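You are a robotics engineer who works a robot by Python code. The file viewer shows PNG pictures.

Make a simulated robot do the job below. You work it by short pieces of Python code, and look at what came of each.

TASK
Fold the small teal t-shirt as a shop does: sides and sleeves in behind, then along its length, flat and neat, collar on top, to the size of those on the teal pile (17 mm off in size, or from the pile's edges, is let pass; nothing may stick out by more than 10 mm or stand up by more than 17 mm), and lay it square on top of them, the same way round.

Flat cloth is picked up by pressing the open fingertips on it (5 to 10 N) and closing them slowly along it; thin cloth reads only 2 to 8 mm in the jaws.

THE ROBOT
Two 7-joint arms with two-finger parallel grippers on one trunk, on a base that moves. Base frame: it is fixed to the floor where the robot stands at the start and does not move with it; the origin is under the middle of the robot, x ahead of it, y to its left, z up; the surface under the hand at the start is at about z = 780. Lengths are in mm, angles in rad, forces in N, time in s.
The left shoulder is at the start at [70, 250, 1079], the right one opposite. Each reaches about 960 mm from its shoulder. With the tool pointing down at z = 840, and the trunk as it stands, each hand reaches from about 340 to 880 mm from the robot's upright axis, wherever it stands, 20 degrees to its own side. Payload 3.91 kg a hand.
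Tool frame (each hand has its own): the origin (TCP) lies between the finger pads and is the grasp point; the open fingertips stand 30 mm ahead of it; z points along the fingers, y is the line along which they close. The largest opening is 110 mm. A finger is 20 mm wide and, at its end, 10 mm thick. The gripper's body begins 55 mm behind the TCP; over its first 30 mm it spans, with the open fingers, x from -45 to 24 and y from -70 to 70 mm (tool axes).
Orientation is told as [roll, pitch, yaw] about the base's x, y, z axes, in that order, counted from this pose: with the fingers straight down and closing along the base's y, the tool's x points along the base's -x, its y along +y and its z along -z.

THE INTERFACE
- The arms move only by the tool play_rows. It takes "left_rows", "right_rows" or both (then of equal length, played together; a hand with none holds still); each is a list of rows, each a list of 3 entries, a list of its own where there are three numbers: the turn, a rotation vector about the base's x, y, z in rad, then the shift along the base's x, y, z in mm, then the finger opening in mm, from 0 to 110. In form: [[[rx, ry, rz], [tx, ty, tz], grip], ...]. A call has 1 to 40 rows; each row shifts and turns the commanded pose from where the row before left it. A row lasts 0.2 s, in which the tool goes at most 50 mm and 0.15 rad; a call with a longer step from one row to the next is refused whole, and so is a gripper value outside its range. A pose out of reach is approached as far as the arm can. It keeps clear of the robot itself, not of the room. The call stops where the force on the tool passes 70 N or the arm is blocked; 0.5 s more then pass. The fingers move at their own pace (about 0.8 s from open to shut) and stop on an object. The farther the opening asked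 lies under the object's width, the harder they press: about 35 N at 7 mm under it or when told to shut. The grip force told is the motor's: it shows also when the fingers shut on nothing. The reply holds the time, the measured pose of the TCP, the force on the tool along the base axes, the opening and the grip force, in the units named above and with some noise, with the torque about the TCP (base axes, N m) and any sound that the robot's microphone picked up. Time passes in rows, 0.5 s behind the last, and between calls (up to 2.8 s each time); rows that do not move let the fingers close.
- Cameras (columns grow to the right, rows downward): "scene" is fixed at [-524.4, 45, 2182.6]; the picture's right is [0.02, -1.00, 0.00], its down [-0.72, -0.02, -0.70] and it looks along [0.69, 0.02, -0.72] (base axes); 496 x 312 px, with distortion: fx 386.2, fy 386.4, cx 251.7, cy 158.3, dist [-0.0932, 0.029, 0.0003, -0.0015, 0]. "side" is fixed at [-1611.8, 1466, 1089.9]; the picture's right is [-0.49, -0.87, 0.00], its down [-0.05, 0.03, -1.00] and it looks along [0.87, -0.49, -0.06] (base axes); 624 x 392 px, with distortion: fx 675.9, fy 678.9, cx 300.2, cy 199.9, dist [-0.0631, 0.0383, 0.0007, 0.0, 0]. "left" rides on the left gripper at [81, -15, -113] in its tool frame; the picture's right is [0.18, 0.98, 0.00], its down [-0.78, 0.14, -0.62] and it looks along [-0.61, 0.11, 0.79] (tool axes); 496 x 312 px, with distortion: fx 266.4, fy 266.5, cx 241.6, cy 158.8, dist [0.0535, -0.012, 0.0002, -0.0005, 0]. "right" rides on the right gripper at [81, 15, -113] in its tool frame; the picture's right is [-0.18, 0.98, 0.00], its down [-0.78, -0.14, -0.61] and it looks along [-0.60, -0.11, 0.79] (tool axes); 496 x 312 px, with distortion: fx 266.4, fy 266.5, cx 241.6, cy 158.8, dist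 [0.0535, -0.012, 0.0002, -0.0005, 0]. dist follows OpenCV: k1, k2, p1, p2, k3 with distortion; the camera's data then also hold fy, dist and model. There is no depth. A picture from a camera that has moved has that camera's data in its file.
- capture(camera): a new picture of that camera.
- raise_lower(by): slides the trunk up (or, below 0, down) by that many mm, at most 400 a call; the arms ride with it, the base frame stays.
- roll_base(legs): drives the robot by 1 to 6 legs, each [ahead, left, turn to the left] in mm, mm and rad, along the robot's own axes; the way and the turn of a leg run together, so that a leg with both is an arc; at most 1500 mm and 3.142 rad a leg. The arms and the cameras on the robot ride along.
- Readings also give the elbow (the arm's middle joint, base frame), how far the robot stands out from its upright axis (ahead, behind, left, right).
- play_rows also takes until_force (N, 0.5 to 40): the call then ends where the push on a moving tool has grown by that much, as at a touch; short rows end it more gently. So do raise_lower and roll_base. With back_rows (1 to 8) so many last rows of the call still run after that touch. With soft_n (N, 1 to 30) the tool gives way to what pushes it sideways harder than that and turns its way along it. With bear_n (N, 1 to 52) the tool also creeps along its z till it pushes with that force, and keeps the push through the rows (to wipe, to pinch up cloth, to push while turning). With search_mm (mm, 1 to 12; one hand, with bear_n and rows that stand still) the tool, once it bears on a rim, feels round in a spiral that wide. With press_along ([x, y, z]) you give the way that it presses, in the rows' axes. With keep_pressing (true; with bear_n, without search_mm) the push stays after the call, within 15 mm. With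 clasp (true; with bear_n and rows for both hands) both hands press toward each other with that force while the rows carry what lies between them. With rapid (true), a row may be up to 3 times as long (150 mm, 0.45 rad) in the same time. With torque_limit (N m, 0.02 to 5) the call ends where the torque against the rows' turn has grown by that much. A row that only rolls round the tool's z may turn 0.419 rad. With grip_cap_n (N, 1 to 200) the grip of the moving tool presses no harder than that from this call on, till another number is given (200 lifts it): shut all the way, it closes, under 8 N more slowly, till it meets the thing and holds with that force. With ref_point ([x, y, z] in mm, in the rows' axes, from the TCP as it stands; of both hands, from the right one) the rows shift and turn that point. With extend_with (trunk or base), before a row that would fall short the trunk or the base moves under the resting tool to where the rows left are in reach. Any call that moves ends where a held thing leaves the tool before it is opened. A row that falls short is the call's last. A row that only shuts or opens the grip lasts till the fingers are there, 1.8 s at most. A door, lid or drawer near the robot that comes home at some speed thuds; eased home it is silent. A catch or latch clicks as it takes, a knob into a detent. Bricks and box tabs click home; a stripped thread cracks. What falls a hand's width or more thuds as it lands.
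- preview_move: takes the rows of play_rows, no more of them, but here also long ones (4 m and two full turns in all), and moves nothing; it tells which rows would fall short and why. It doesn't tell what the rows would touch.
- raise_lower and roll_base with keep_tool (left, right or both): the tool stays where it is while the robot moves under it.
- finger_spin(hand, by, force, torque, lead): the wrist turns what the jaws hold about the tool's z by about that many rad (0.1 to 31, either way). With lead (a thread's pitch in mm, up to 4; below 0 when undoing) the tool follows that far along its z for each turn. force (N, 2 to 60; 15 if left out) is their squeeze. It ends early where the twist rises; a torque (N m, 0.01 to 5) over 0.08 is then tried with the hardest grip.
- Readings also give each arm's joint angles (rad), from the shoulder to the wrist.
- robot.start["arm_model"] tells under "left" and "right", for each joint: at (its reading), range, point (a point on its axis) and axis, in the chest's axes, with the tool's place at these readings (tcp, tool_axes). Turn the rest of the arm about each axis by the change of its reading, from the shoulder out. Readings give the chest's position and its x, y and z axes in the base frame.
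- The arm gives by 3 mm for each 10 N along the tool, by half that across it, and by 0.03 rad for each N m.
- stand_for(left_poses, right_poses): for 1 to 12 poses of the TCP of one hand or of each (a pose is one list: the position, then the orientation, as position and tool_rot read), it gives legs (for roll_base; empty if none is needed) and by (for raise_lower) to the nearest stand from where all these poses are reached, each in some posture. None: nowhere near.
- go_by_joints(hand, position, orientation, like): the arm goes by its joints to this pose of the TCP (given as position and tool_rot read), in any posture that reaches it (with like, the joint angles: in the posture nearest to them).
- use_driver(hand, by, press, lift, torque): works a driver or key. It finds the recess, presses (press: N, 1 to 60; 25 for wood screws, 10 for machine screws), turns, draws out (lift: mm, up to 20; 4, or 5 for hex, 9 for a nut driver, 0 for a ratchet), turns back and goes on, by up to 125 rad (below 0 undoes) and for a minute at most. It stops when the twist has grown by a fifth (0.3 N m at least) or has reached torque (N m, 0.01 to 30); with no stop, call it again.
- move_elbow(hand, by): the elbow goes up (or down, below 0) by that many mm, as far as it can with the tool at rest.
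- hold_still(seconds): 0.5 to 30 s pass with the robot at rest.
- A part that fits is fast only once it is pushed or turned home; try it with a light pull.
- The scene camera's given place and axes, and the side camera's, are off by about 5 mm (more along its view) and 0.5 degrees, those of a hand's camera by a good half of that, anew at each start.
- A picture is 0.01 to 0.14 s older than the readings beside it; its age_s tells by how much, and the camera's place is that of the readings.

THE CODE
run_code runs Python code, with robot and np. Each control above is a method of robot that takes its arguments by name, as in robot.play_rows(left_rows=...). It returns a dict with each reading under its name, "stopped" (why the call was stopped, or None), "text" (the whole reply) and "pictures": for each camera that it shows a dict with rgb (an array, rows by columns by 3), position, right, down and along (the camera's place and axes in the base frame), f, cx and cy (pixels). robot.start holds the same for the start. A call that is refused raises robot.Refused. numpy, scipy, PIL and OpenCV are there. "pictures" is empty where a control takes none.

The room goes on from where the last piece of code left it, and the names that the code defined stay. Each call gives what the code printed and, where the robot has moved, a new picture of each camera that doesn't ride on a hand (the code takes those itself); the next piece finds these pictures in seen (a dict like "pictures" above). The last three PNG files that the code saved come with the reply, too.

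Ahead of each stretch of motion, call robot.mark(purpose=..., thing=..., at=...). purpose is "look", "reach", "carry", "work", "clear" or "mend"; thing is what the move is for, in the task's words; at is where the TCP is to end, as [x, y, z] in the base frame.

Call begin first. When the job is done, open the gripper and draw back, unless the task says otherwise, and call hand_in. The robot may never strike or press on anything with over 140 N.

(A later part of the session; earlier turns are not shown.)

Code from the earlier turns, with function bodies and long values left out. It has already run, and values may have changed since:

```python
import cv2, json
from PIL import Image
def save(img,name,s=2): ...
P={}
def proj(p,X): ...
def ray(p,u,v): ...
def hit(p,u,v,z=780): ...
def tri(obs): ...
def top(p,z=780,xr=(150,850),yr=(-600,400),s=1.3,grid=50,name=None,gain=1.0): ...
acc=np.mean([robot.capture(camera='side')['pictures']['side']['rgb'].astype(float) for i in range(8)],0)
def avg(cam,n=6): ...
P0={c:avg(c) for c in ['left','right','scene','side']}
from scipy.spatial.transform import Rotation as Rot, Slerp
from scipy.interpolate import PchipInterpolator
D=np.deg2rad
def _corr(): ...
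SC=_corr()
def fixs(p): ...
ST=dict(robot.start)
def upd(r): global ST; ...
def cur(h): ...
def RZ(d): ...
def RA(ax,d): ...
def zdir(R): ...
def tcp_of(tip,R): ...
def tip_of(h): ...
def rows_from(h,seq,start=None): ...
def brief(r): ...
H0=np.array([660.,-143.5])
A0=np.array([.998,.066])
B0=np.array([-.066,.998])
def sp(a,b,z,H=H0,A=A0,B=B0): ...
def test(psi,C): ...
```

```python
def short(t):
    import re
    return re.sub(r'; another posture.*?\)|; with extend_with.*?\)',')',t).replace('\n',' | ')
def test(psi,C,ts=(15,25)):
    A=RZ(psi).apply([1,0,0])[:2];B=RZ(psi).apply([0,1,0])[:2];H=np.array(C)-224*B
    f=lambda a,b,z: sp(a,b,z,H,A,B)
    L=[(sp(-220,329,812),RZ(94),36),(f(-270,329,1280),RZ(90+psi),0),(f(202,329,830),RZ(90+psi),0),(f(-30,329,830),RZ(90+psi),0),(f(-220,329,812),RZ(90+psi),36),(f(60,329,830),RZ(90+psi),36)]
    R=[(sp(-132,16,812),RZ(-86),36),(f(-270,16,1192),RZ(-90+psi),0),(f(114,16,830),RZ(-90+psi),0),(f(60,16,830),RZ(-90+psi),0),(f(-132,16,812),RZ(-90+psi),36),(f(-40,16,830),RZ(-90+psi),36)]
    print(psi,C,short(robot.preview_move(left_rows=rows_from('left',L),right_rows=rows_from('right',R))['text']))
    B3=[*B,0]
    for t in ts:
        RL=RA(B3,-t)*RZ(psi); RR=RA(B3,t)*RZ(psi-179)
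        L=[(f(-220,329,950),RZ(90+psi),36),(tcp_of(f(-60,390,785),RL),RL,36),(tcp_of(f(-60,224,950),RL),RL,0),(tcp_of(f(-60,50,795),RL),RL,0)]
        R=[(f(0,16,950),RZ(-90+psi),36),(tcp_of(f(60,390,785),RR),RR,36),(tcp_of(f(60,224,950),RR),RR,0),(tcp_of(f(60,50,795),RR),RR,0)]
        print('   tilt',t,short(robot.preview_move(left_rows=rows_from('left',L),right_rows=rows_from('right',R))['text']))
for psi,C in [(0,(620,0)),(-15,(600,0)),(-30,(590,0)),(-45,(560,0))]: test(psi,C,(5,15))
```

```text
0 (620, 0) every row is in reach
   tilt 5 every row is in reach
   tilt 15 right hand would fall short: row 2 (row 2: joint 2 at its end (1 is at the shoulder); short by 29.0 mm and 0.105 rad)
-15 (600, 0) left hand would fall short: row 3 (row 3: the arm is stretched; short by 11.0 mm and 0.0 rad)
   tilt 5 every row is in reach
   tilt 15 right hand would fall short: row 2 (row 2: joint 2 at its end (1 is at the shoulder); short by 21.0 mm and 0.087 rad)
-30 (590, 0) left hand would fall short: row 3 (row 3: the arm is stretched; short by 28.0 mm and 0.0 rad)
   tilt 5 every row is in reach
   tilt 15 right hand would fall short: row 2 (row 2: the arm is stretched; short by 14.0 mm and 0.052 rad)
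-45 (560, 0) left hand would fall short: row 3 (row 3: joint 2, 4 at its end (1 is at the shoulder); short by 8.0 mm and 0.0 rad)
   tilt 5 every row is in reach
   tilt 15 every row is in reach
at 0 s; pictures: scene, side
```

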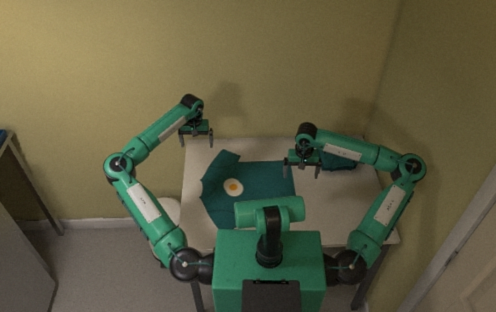

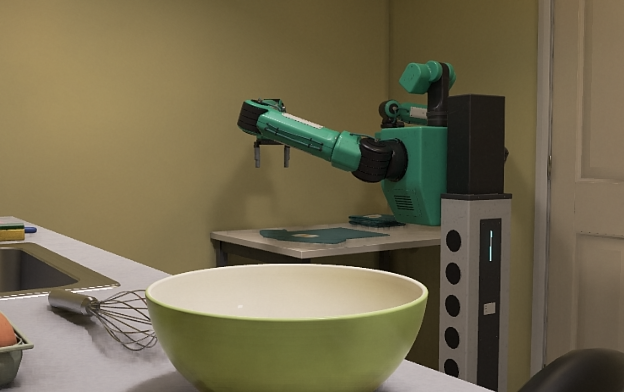

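```python
def test2(dz,C=(620,10),psi=0):
    A=RZ(psi).apply([1,0,0])[:2];B=RZ(psi).apply([0,1,0])[:2];H=np.array(C)-224*B
    f=lambda a,b,z: sp(a,b,z+dz,H,A,B)
    L=[(sp(-220,329,812+dz),RZ(94),36),(f(-240,329,1050),RZ(90+psi),0),(f(-260,329,1285),RZ(90+psi),0),(f(0,329,1050),RZ(90+psi),0),(f(202,329,830),RZ(90+psi),0),(f(-30,329,830),RZ(90+psi),0),(f(-220,329,812),RZ(90+psi),36),(f(60,329,830),RZ(90+psi),36)]
    R=[(sp(-132,16,812+dz),RZ(-86),36),(f(-200,16,980),RZ(-90+psi),0),(f(-260,16,1197),RZ(-90+psi),0),(f(0,16,960),RZ(-90+psi),0),(f(114,16,830),RZ(-90+psi),0),(f(60,16,830),RZ(-90+psi),0),(f(-132,16,812),RZ(-90+psi),36),(f(-40,16,830),RZ(-90+psi),36)]
    print(dz,short(robot.preview_move(left_rows=rows_from('left',L),right_rows=rows_from('right',R))['text']))
for dz in (0,60,100,140): test2(dz)
```

```text
0 every row is in reach
60 every row is in reach
100 every row is in reach
140 every row is in reach
at 0 s; pictures: scene, side
```

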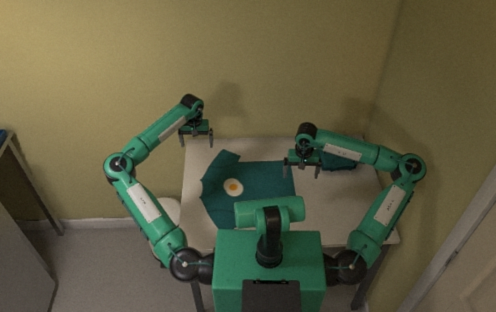

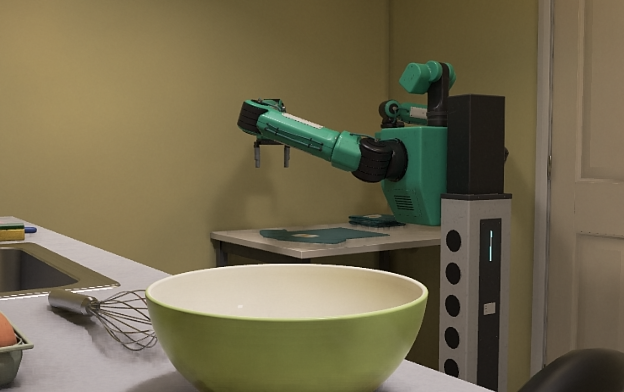

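```python
def ease(n): 
    t=np.arange(1,n+1)/n; return 0.5*(t+ (1-np.cos(np.pi*t))/2) if n>2 else t
def line(h,p1,R1,g1,n,g0=None,start=None):
    p0,R0=start or cur(h); g0=min(110,max(0,ST[h+'_width'])) if g0 is None else g0
    rv=(R1*R0.inv()).as_rotvec()
    return [(p0+(np.array(p1,float)-p0)*s,Rot.from_rotvec(rv*s)*R0,g0+(g1-g0)*min(1,s*1.3)) for s in ease(n)]
def play(L=None,R=None,**k):
    a={}
    if L is not None: a['left_rows']=rows_from('left',L)
    if R is not None: a['right_rows']=rows_from('right',R)
    r=upd(robot.play_rows(**a,**k)); brief(r); return r
def prev(L=None,R=None):
    a={}
    if L is not None: a['left_rows']=rows_from('left',L)
    if R is not None: a['right_rows']=rows_from('right',R)
    t=robot.preview_move(**a)['text']; print(short(t)); return 'every row is in reach' in t
gL=sp(-220,329,0)+[1.5,0,0]; gR=sp(-132,16,0)
print(gL,gR)
robot.mark(purpose='reach',thing='small teal t-shirt (near sleeve and hem corner)',at=[float(gL[0]),float(gL[1]),812])
r=upd(robot.raise_lower(by=-140)); brief(r)
L=line('left',gL+[0,0,880],RZ(93.8),36,16); R=line('right',gR+[0,0,880],RZ(-86.2),36,16)
if prev(L,R): r=play(L,R); print(r['text'])
P1={c:avg(c,3) for c in ['left','right','scene']}
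save(P1['left']['rgb'],'a.png',2.2);save(P1['right']['rgb'],'b.png',2.2)
top(fixs(P1['scene']),xr=(280,1080),yr=(-600,450),s=1.2,name='c.png',gain=1.6)
```

```text
[420.226 170.322   0.   ] [ 527.208 -136.244    0.   ]
stopped: None clock 2.3
left [645.3, 289.9, 937.5] [-0.1  0.2 -0.3] F [0.2, -0.5, 0.1] w 109.9 gf 0.1
right [481.7, -131.3, 937.8] [-0.1  0.7  0. ] F [0.0, 0.1, -0.2] w 109.9 gf 0.1
every row is in reach
stopped: None clock 6.7
left [418.8, 168.8, 880.2] [ 0.2  0.  93.6] F [0.1, -0.6, 0.3] w 35.9 gf 0.0
right [525.9, -137.1, 880.1] [  0.2  -0.1 -86. ] F [0.0, -0.1, 0.0] w 35.9 gf 0.1
clock: 6.7
left_position: [418.8, 168.8, 880.2]
left_tool_rot: [0.003, 0.0, 1.634]
left_force: [0.1, -0.6, 0.3]
left_torque: [0.08, 0.02, 0.0]
left_width: 35.9
left_finger_force: 0.0
left_joint angles: [2.25, 0.785, -1.923, 2.22, -1.107, 1.419, -0.195]
left_elbow: [305.0, 518.8, 1119.1]
right_position: [525.9, -137.1, 880.1]
right_tool_rot: [0.004, -0.002, -1.501]
right_force: [0.0, -0.1, 0.0]
right_torque: [0.01, 0.01, 0.0]
right_width: 35.9
right_finger_force: 0.1
right_joint angles: [2.051, 0.641, -1.81, 1.89, -1.199, 1.508, -0.449]
right_elbow: [366.9, -474.0, 1087.9]
left joints allow a turn about the tool's z of: [2.967, -3.491]
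right joints allow a turn about the tool's z of: [3.84, -2.618]
trunk travel left (down, up): [-374.0, 566.0]
robot x, y, heading: [-1.0, 3.7, -0.001]
stands out: [580.0, 290.0, 600.0, 550.0]
chest position: [3.2, 0.2, 938.5]
chest axes: [[1.0, 0.0, -0.0034], [0.0, 1.0, 0.0], [0.0034, 0.0, 1.0]]
at 7 s; pictures: scene, side, a.png, b.png, c.png
```

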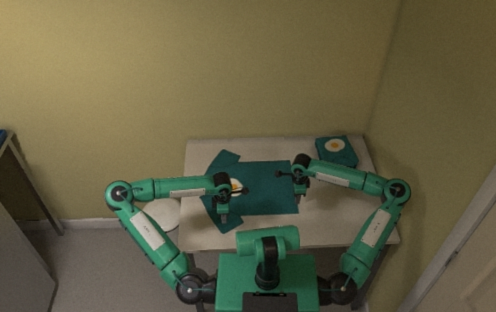

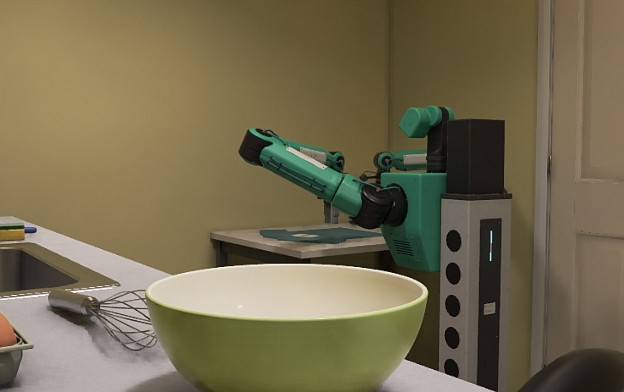

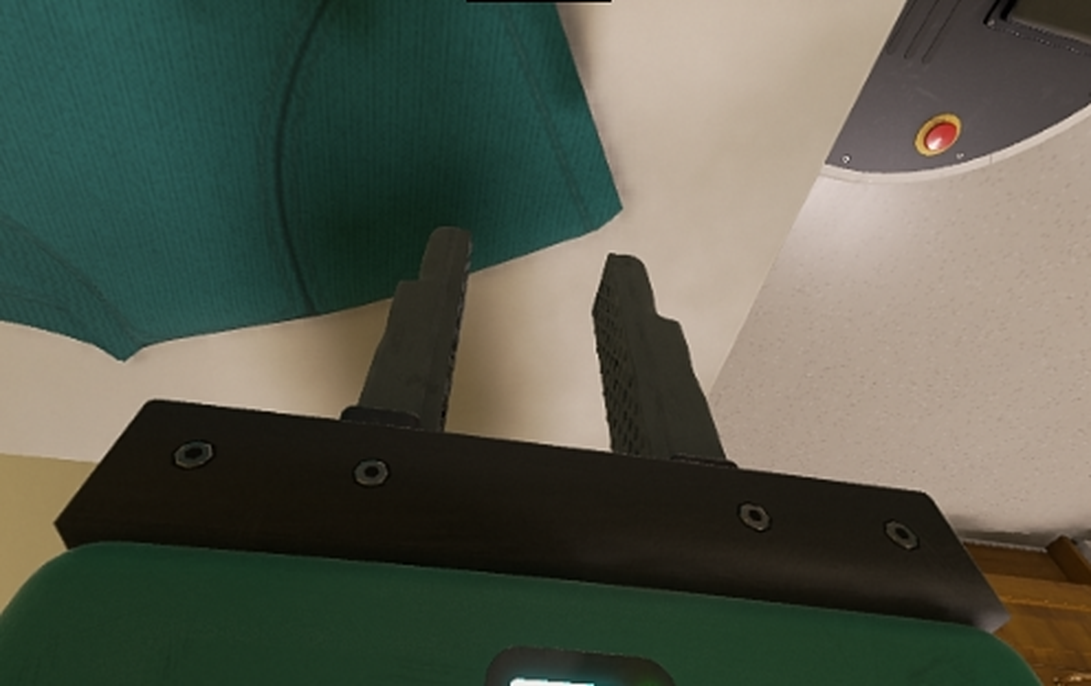

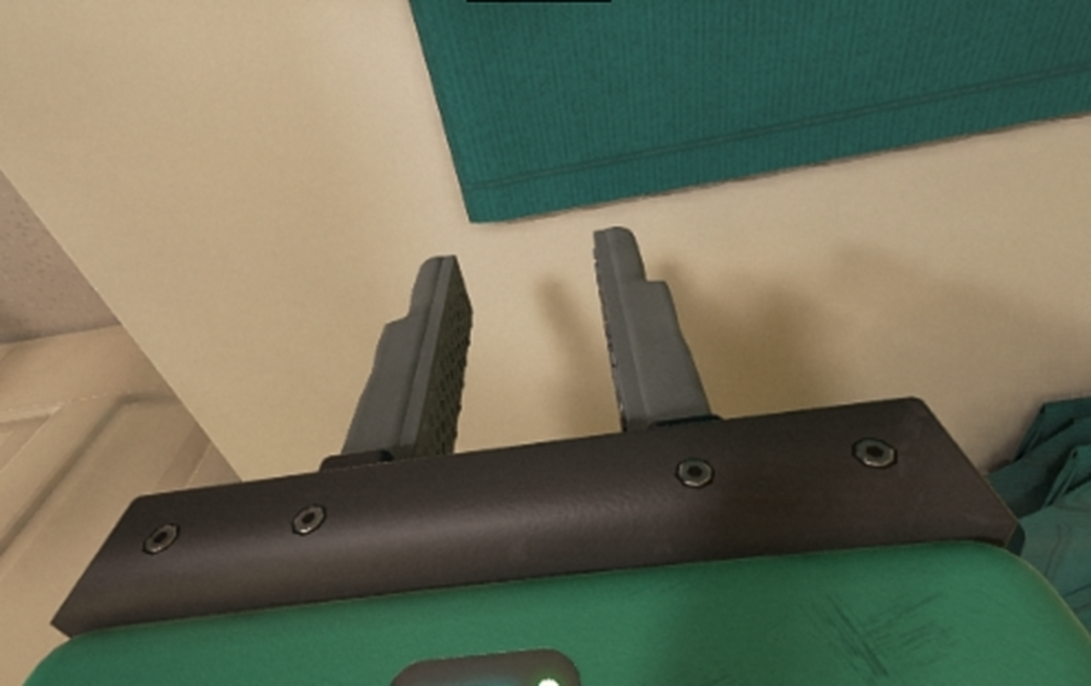

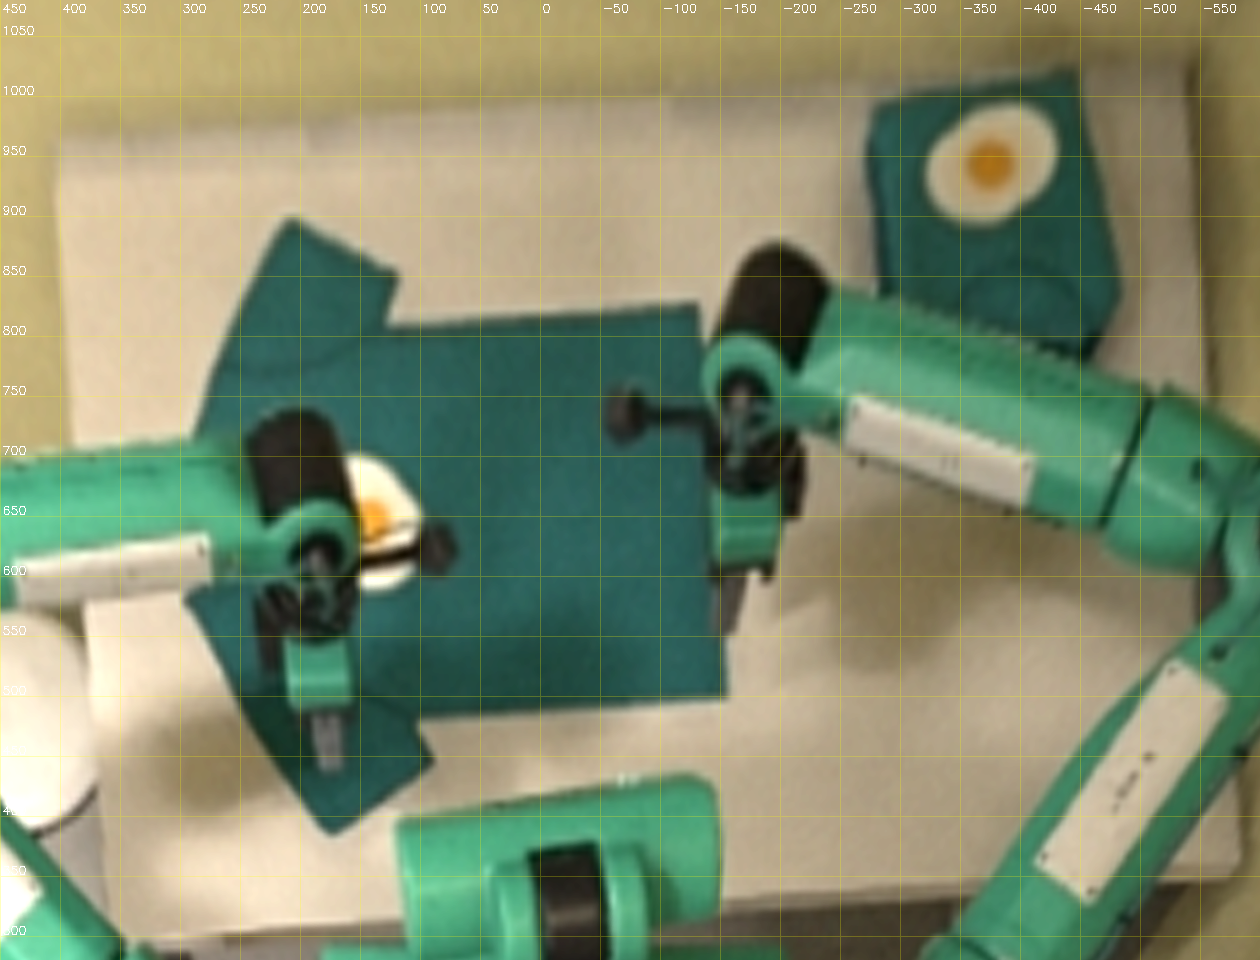

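```python
def foot(im,xr,yr,s,c,R,w,col=(255,0,0)):
    for sg in (-1,1):
        pts=[]
        for a,b in [(-10,w/2),(10,w/2),(10,w/2+10),(-10,w/2+10)]:
            q=np.array([c[0],c[1],0])+R.apply([a,sg*b,0]); pts.append([(yr[1]-q[1])*s,(xr[1]-q[0])*s])
        cv2.polylines(im,[np.int32(pts)],True,col,1)
    return im
xr,yr=(340,520),(80,260)
a=foot(top(P1['left'],782,xr,yr,4,25,gain=1.3),xr,yr,4,cur('left')[0],cur('left')[1],36)
xr,yr=(460,640),(-240,-60)
b=foot(top(P1['right'],782,xr,yr,4,25,gain=1.3),xr,yr,4,cur('right')[0],cur('right')[1],36)
Image.fromarray(np.hstack([a,b])).save('a.png')
P1['scene']=avg('scene',10)
top(fixs(P1['scene']),z=815,xr=(720,1020),yr=(-520,-220),s=3,grid=25,name='b.png',gain=2)
```

```text
at 7 s; pictures: a.png, b.png
```

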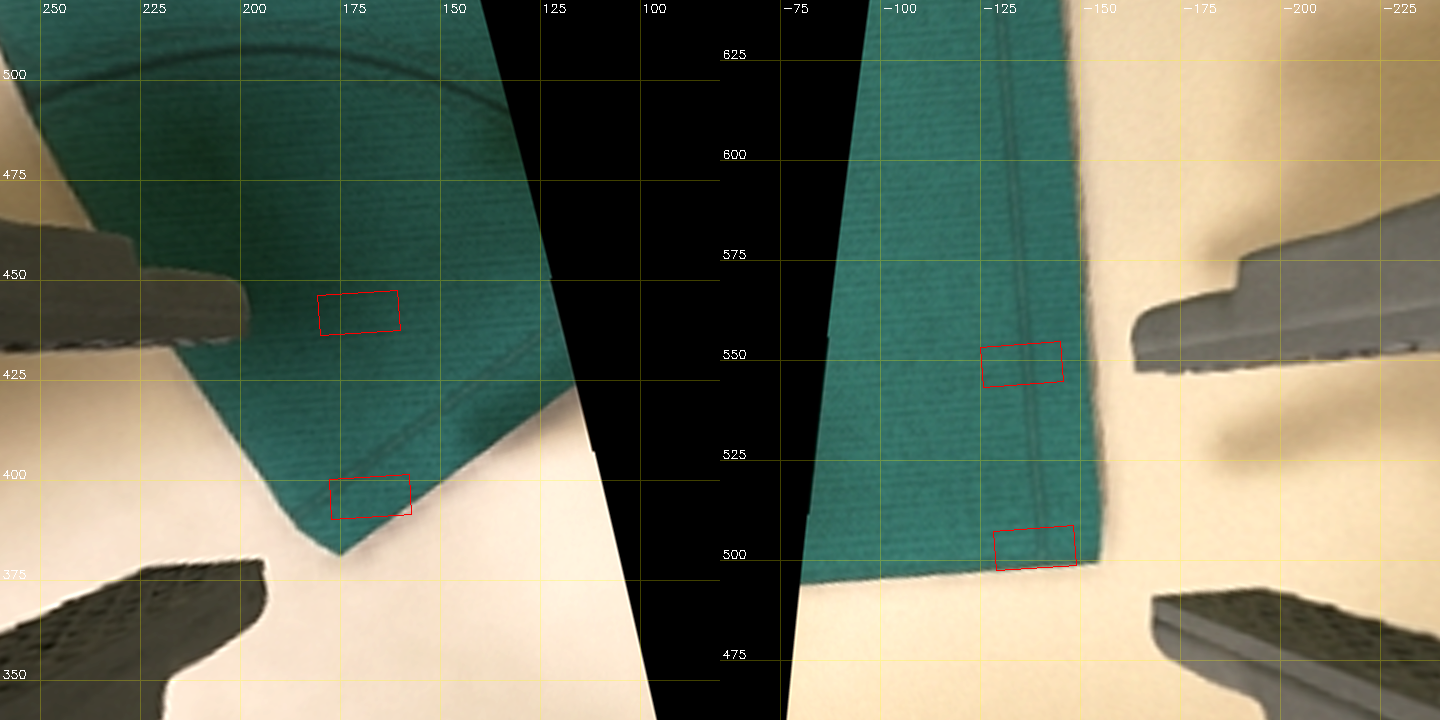

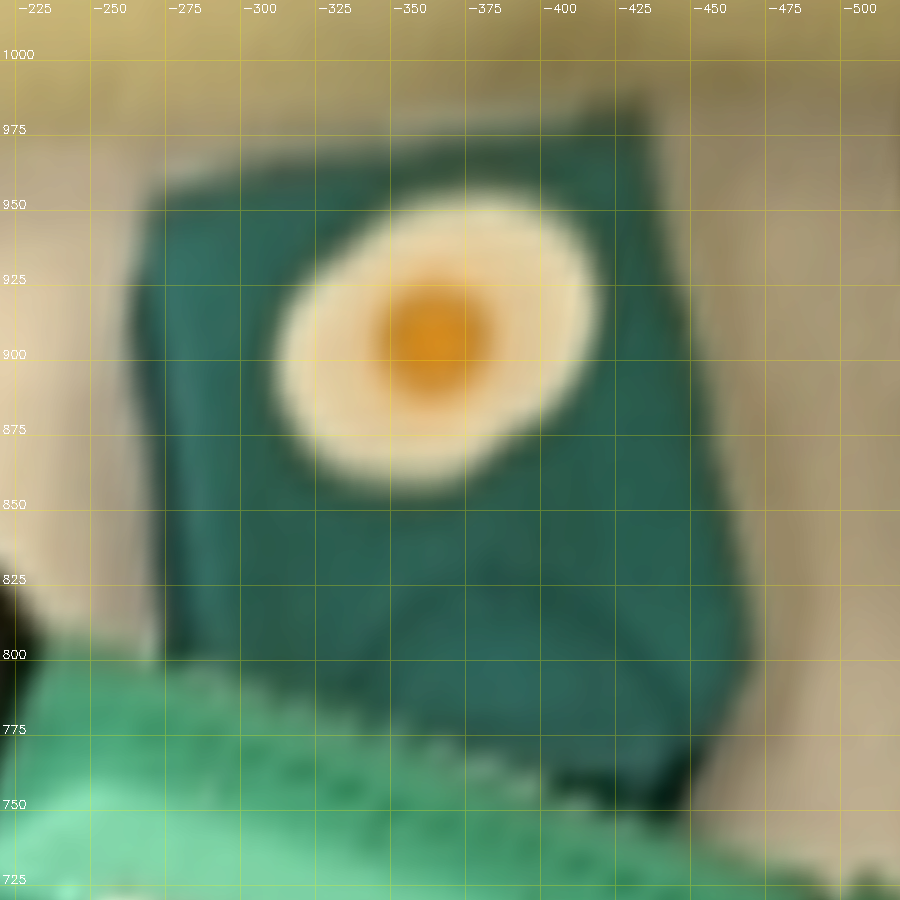

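```python
L=line('left',[419,174,820],RZ(93.8),36,5,36); R=line('right',[526.5,-138,820],RZ(-86.2),36,5,36)
r=play(L,R)
z=[[0,0,0],[0,0,0]]
r=upd(robot.play_rows(left_rows=[z+[36]]*5,right_rows=[z+[36]]*5,bear_n=7)); print(r['text'])
def hands(name='a.png',s=1.5):
    global PH
    PH={c:avg(c,2) for c in ['left','right']}
    save(np.hstack([PH['left']['rgb'],PH['right']['rgb']]),name,s)
hands()
```

```text
stopped: None clock 8.1
left [419.2, 174.4, 819.5] [-0.2  0.  94.1] F [-0.2, 0.0, 0.0] w 35.9 gf 0.0
right [526.7, -137.3, 819.7] [  0.   -0.1 -86.5] F [0.0, 0.0, -0.1] w 35.9 gf 0.1
clock: 9.4
left_position: [419.0, 174.8, 811.6]
left_tool_rot: [-0.003, 0.0, 1.642]
left_force: [-0.3, -0.4, 6.4]
left_mean force: [-0.18, -0.26, 1.79]
left_torque: [0.02, 0.07, 0.01]
left_width: 35.9
left_finger_force: 0.0
left_joint angles: [2.147, 0.791, -2.014, 2.279, -1.279, 1.309, -0.14]
left_elbow: [321.2, 521.9, 1091.9]
right_position: [526.5, -137.7, 809.0]
right_tool_rot: [0.003, -0.004, -1.51]
right_force: [0.8, 0.0, 3.9]
right_mean force: [0.23, -0.03, 0.73]
right_torque: [-0.02, 0.0, 0.01]
right_width: 35.9
right_finger_force: 0.0
right_joint angles: [1.957, 0.641, -1.881, 1.934, -1.312, 1.4, -0.408]
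right_elbow: [380.0, -474.1, 1059.0]
left joints allow a turn about the tool's z of: [2.793, -3.316]
right joints allow a turn about the tool's z of: [3.665, -2.618]
trunk travel left (down, up): [-374.0, 566.0]
robot x, y, heading: [-1.0, 3.7, -0.001]
stands out: [580.0, 290.0, 600.0, 550.0]
chest position: [2.8, -0.1, 939.1]
chest axes: [[1.0, 0.0, -0.0029], [0.0, 1.0, -0.0001], [0.0029, 0.0001, 1.0]]
at 10 s; pictures: scene, side, a.png
```

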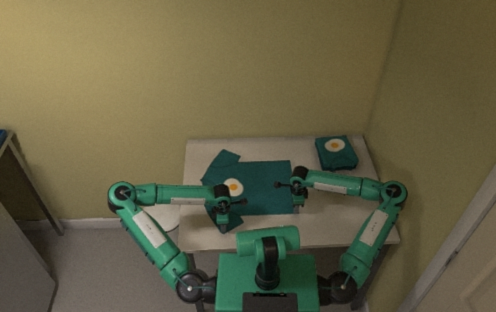

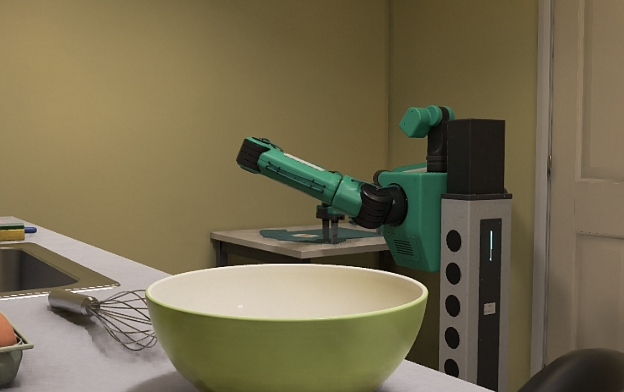

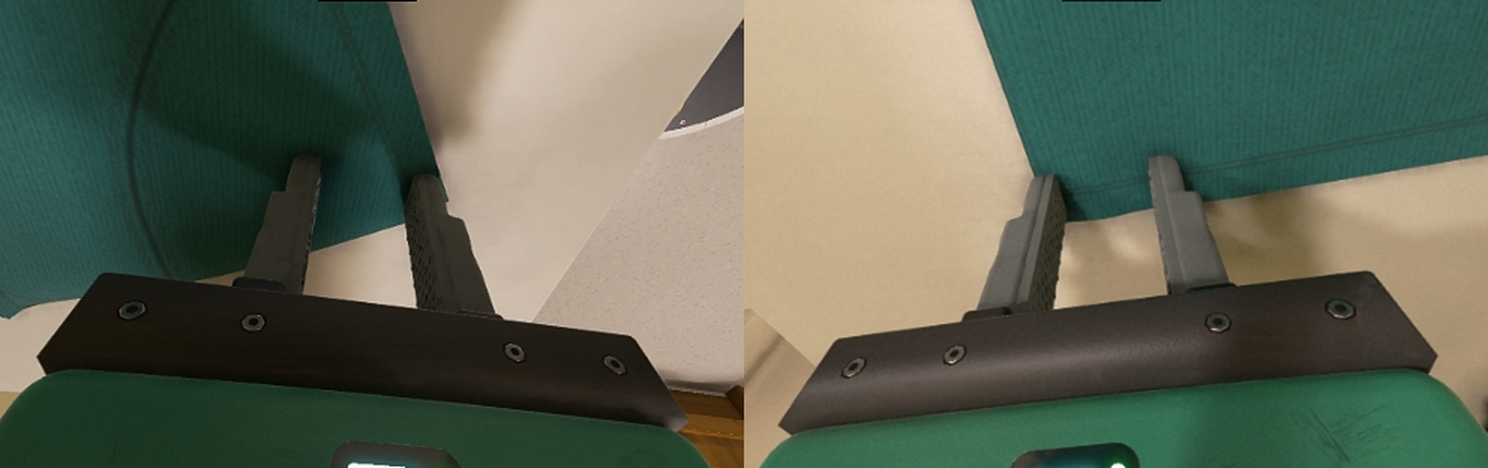

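```python
gs=[36,36,32,28,24,20,16,12,8,4,0,0]
r=upd(robot.play_rows(left_rows=[z+[g] for g in gs],right_rows=[z+[g] for g in gs],bear_n=7)); brief(r)
hands()
def zoomh(name='b.png',s=4):
    save(np.hstack([PH['left']['rgb'][30:210,150:340],PH['right']['rgb'][30:210,150:340]]),name,s)
zoomh()
```

```text
stopped: stopped in row 10 (right hand): the held thing left the tool; the commanded pose is now the measured one clock 13.5
left [419.3, 174.7, 812.1] [-0.2  0.2 94. ] F [0.8, -0.6, 1.7] w 4.8 gf 3.1
right [527.2, -137.1, 809.5] [  0.1   0.1 -86.6] F [0.3, 0.0, 1.5] w 4.4 gf 1.2
at 14 s; pictures: scene, side, a.png, b.png
```

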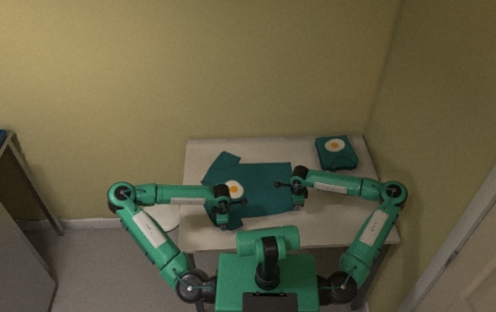

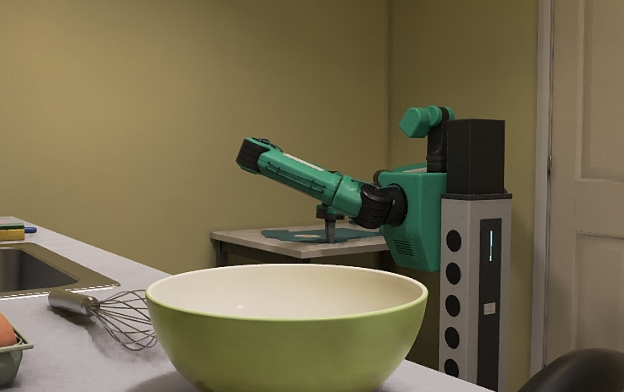

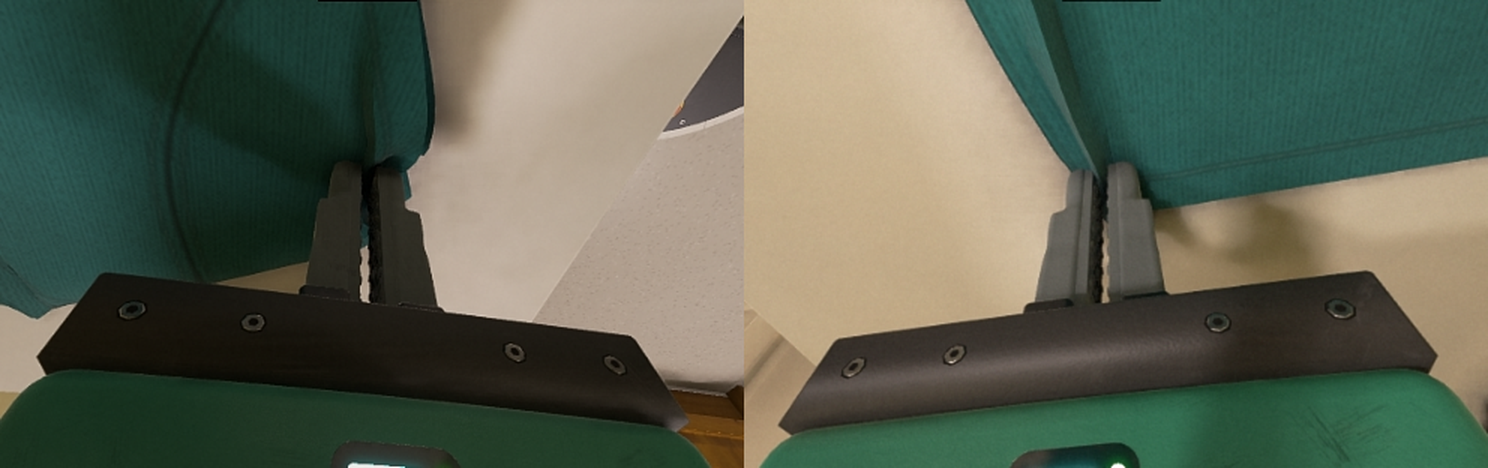

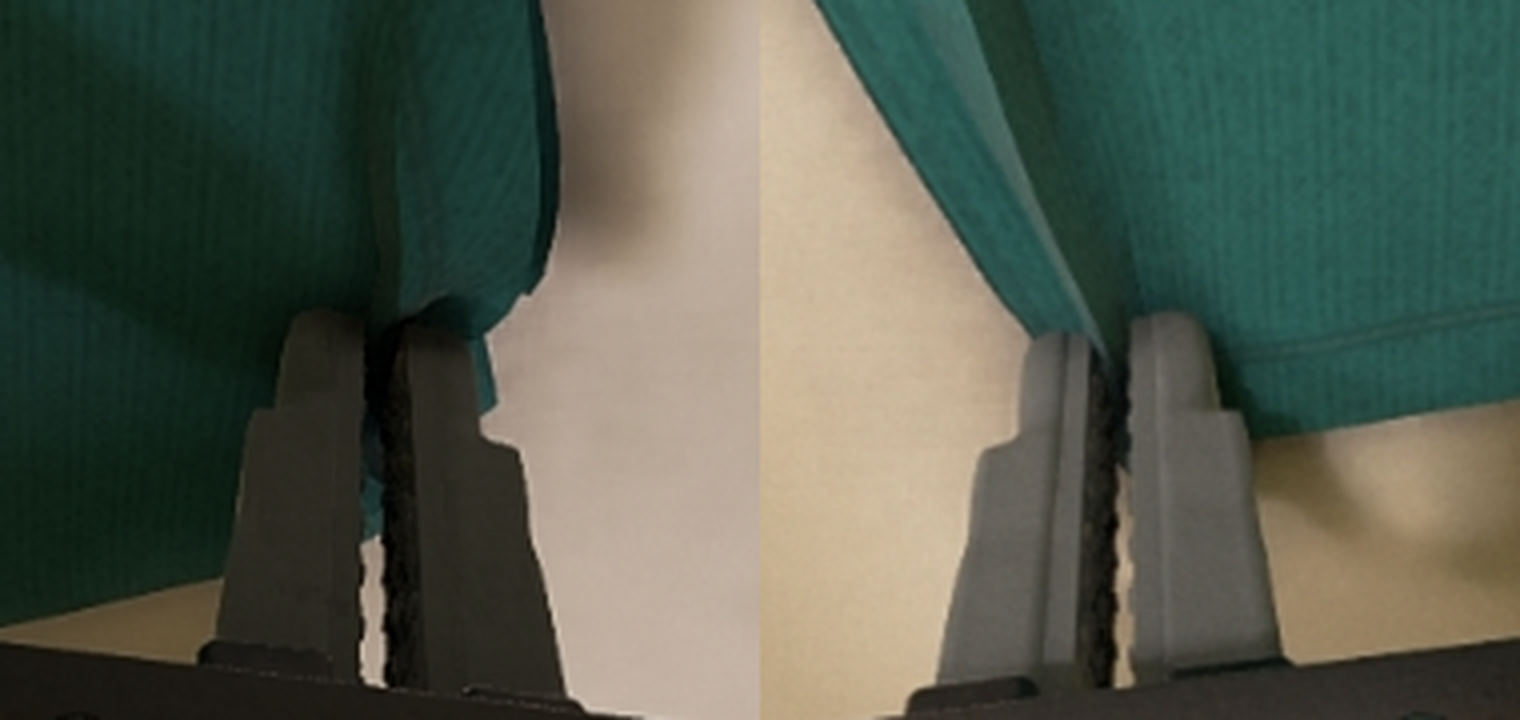

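```python
r=upd(robot.play_rows(left_rows=[z+[0]]*2,right_rows=[z+[0]]*2)); brief(r)
pL,_=cur('left');pR,_=cur('right'); d=pR-pL; print(d,np.linalg.norm(d))
# relative vector in shirt axes
da=d[:2]@A0; db=d[:2]@B0; print(da,db)
def pair(pl,phi,psi,slack=0):
    A=RZ(psi).apply([1,0,0]);B=RZ(psi).apply([0,1,0])
    pr=np.array(pl,float)+(db+slack)*B+da*(np.cos(D(phi))*A-np.sin(D(phi))*np.array([0,0,1.]))+[0,0,-2.5]
    return (np.array(pl,float),RZ(90+psi),0),(pr,RZ(-90+psi),0)
robot.mark(purpose='work',thing='small teal t-shirt (turn it face down)',at=[820,115,830])
L=[];R=[]
for s in ease(8):
    l,rr=pair(pL+np.array([0,-8,170])*s,45*s,3.8-1*s,2*s); L.append(l);R.append(rr)
r=play(L,R); hands(); zoomh()
```

```text
stopped: None clock 14.3
left [419.3, 174.8, 812.0] [-0.1  0.2 94. ] F [0.5, -0.6, 1.9] w 3.0 gf 35.1
right [527.2, -137.0, 809.5] [  0.1   0.1 -86.6] F [0.1, 0.0, 2.2] w 2.2 gf 35.5
[ 107.9 -311.8   -2.5] 329.95136005175067
87.10540000000003 -318.2978
stopped: None clock 16.4
left [419.2, 165.9, 981.3] [-0.1 -0.2 93. ] F [0.2, -0.6, -0.5] w 2.6 gf 35.0
right [496.2, -146.0, 917.3] [  0.1   0.1 -87.1] F [0.1, 0.2, -0.3] w 2.2 gf 35.0
at 17 s; pictures: scene, side, a.png, b.png
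```

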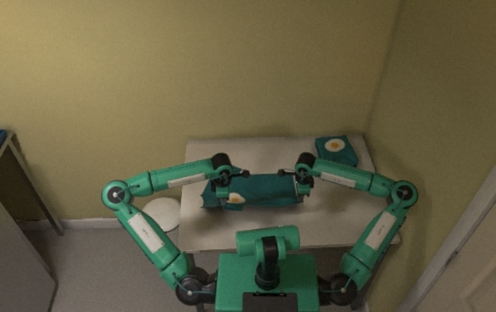

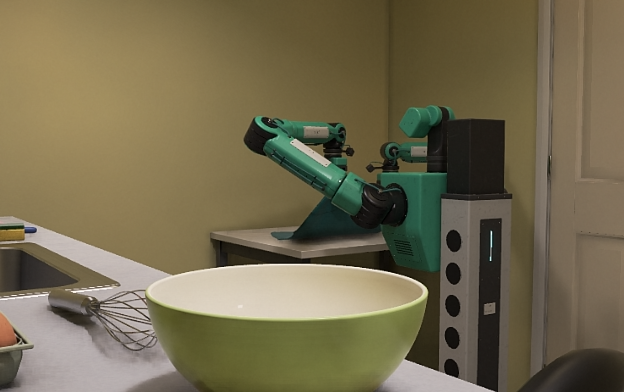

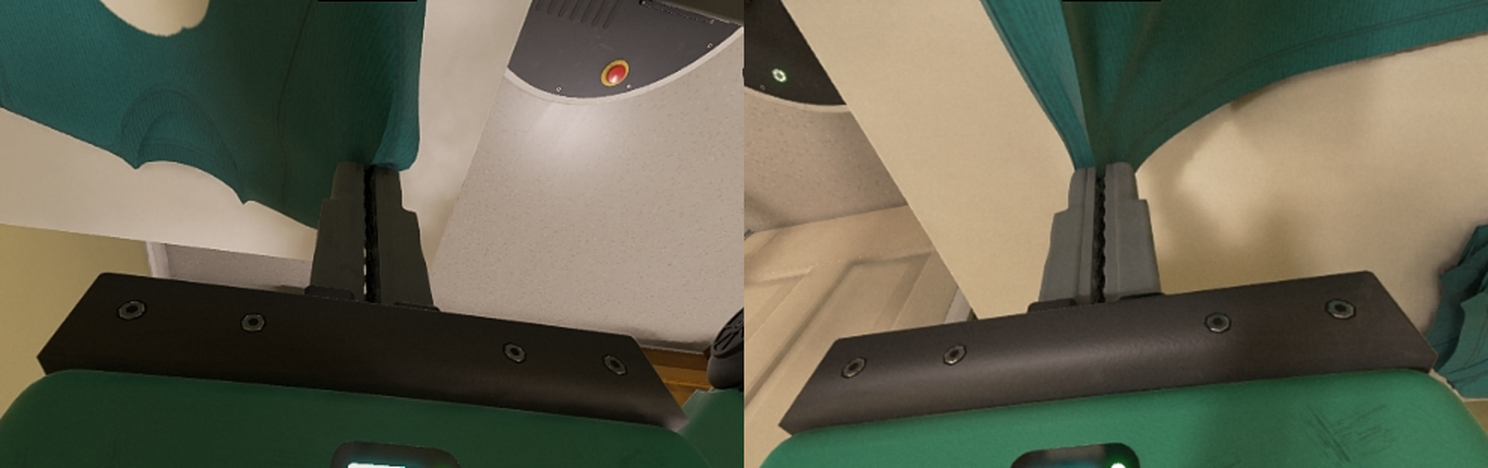

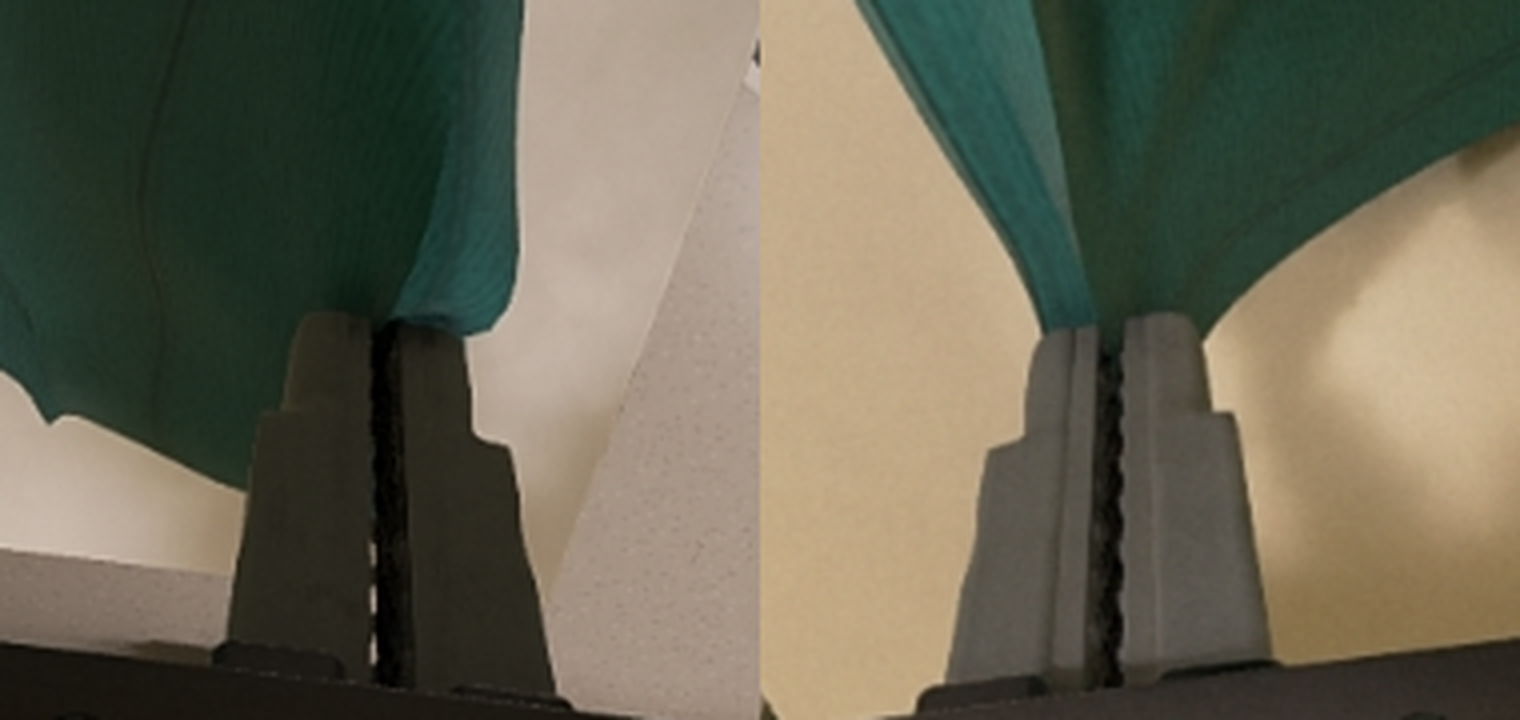

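```python
p0,_=cur('left'); p1=np.array([352,120,1290.])
L=[];R=[]
for s in ease(15):
    l,rr=pair(p0+(p1-p0)*np.array([s,s,s]),45+45*min(1,s*1.2),2.8*(1-s),2); L.append(l);R.append(rr)
if prev(L,R): r=play(L,R)
hands()
P2={c:avg(c,3) for c in ['right','scene','side']}
save(np.clip(P2['side']['rgb'][40:280,200:480]*1.5,0,255),'b.png',4)
save(P2['right']['rgb'],'c.png',2.5)
```

```text
every row is in reach
stopped: None clock 20.9
left [351.3, 121.6, 1290.1] [ 0.1  0.1 89.6] F [0.1, -0.6, -0.5] w 2.6 gf 34.9
right [351.3, -196.8, 1200.0] [ -0.1   0.  -89.9] F [0.1, 0.3, -0.1] w 2.2 gf 35.3
at 23 s; pictures: scene, side, a.png, b.png, c.png
```

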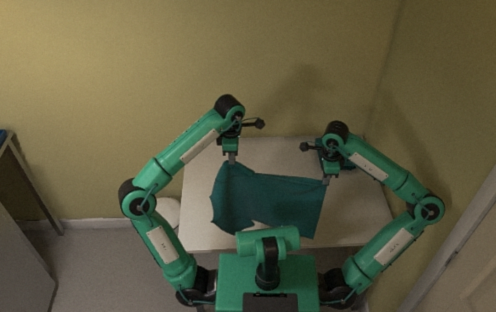

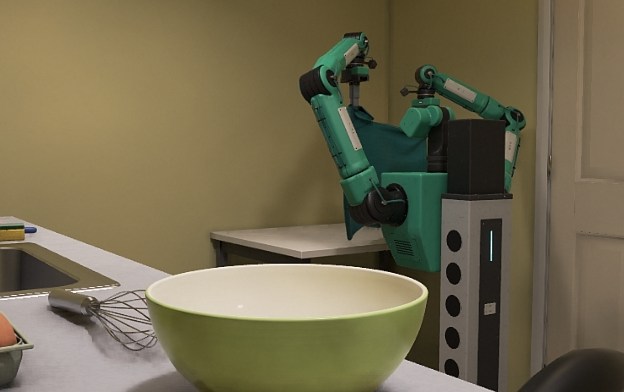

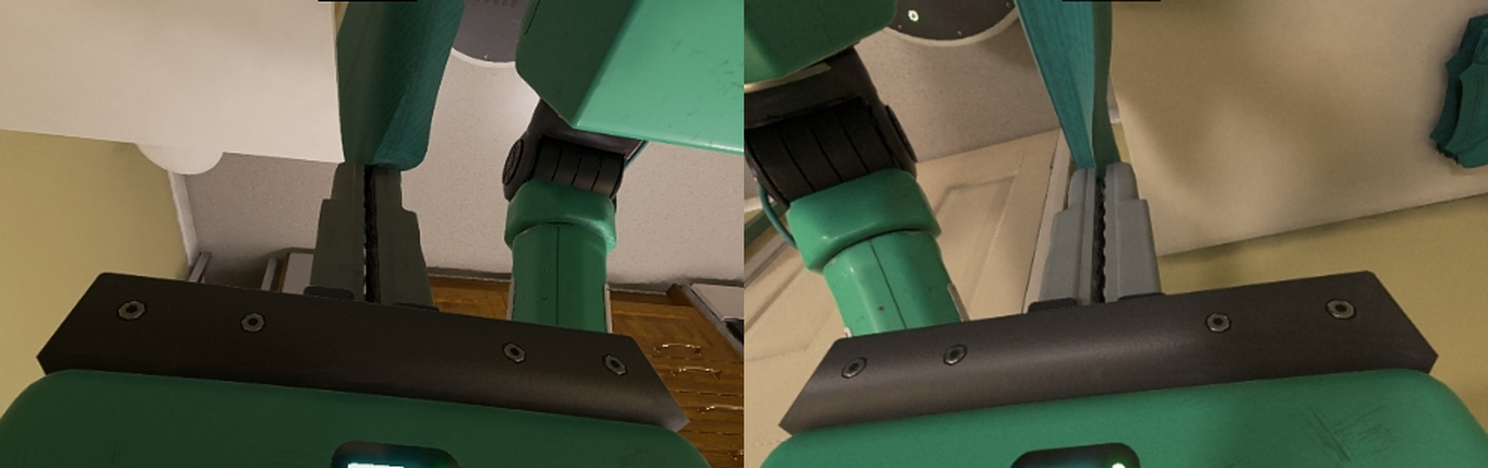

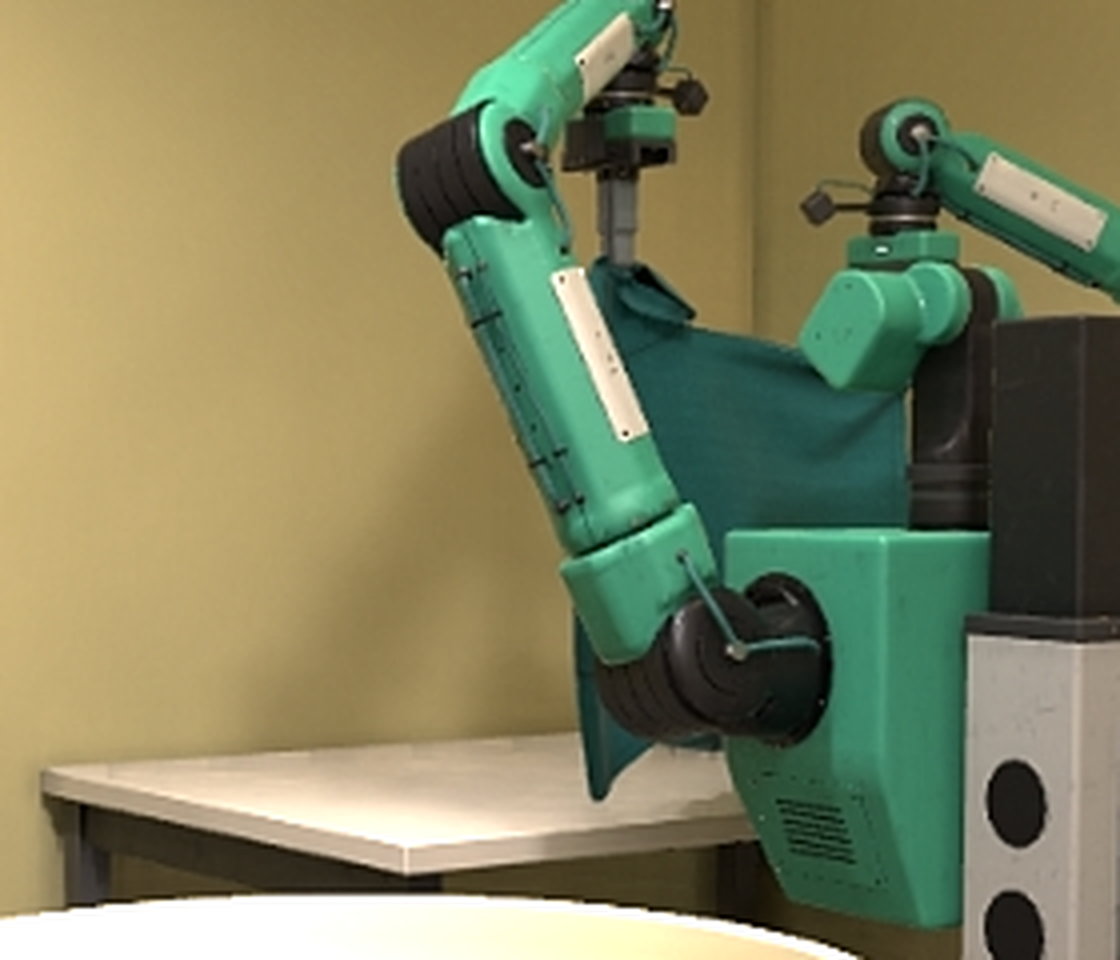

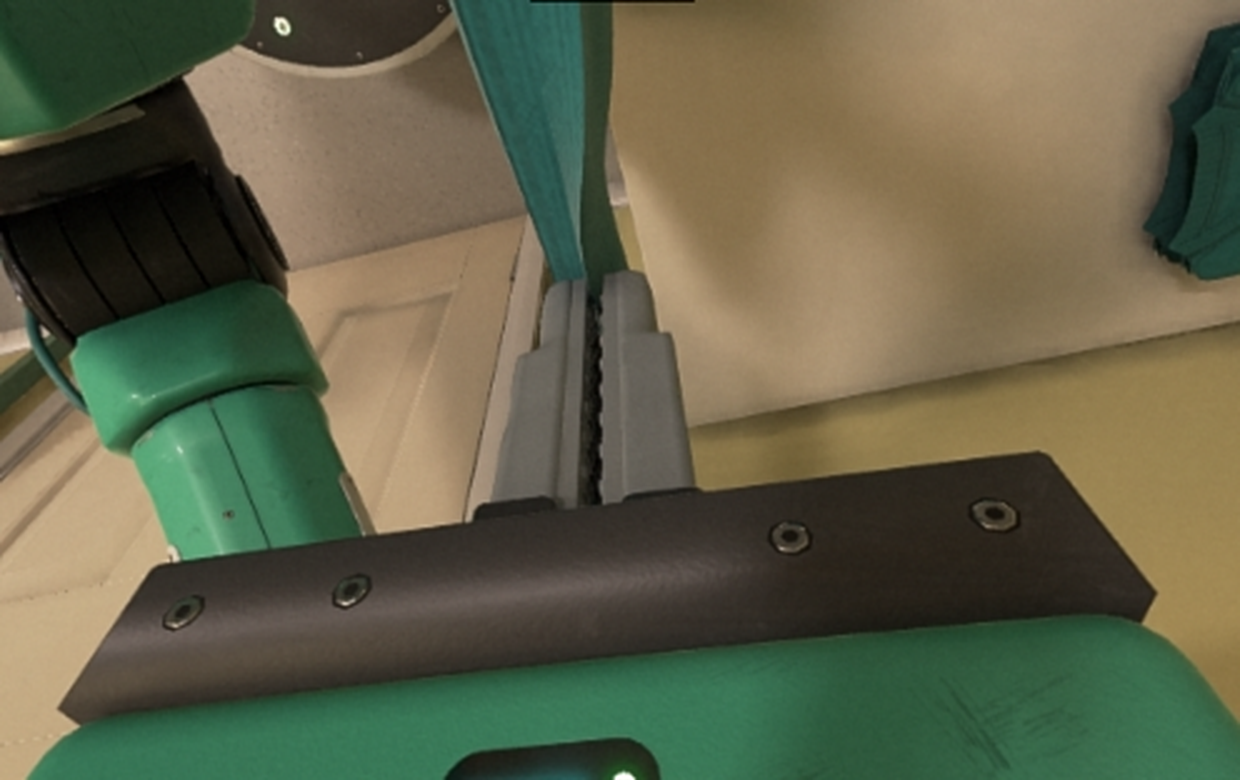

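```python
d=ray(P2['side'],349.5,240); t=(120-P2['side']['position'][1])/d[1]; print('tip',P2['side']['position']+t*d)
def spline(pts,n,easing=True):
    pts=np.array(pts,float); s=np.r_[0,np.cumsum(np.linalg.norm(np.diff(pts[:,:3],axis=0),axis=1))]; s/=s[-1]
    f=PchipInterpolator(s,pts); return f(ease(n) if easing else np.arange(1,n+1)/n)
p0,_=cur('left')
W=spline([[*p0,90],[385,120,1272,92],[470,118,1205,97],[548,117,1135,102]],11)
L=[];R=[]
for w in W:
    l,rr=pair(w[:3],w[3],0,2); L.append(l);R.append(rr)
if prev(L,R): r=play(L,R)
P3={c:avg(c,4) for c in ['right','scene','side']}
save(np.clip(P3['side']['rgb'][80:280,200:480]*1.5,0,255),'b.png',4)
save(P3['right']['rgb'],'c.png',2.5)
top(P3['right'],z=815,xr=(720,1020),yr=(-520,-220),s=3,grid=25,name='a.png',gain=1.6)
```

```text
tip [405.91610505 120.         800.29736719]
every row is in reach
stopped: None clock 26.4
left [549.3, 115.9, 1134.7] [-0.1  0.1 90.1] F [0.4, -0.2, -0.3] w 2.6 gf 35.0
right [530.1, -199.0, 1047.8] [ -0.1   0.  -90.4] F [0.3, 0.2, -0.2] w 2.2 gf 35.0
at 27 s; pictures: scene, side, b.png, c.png, a.png
```

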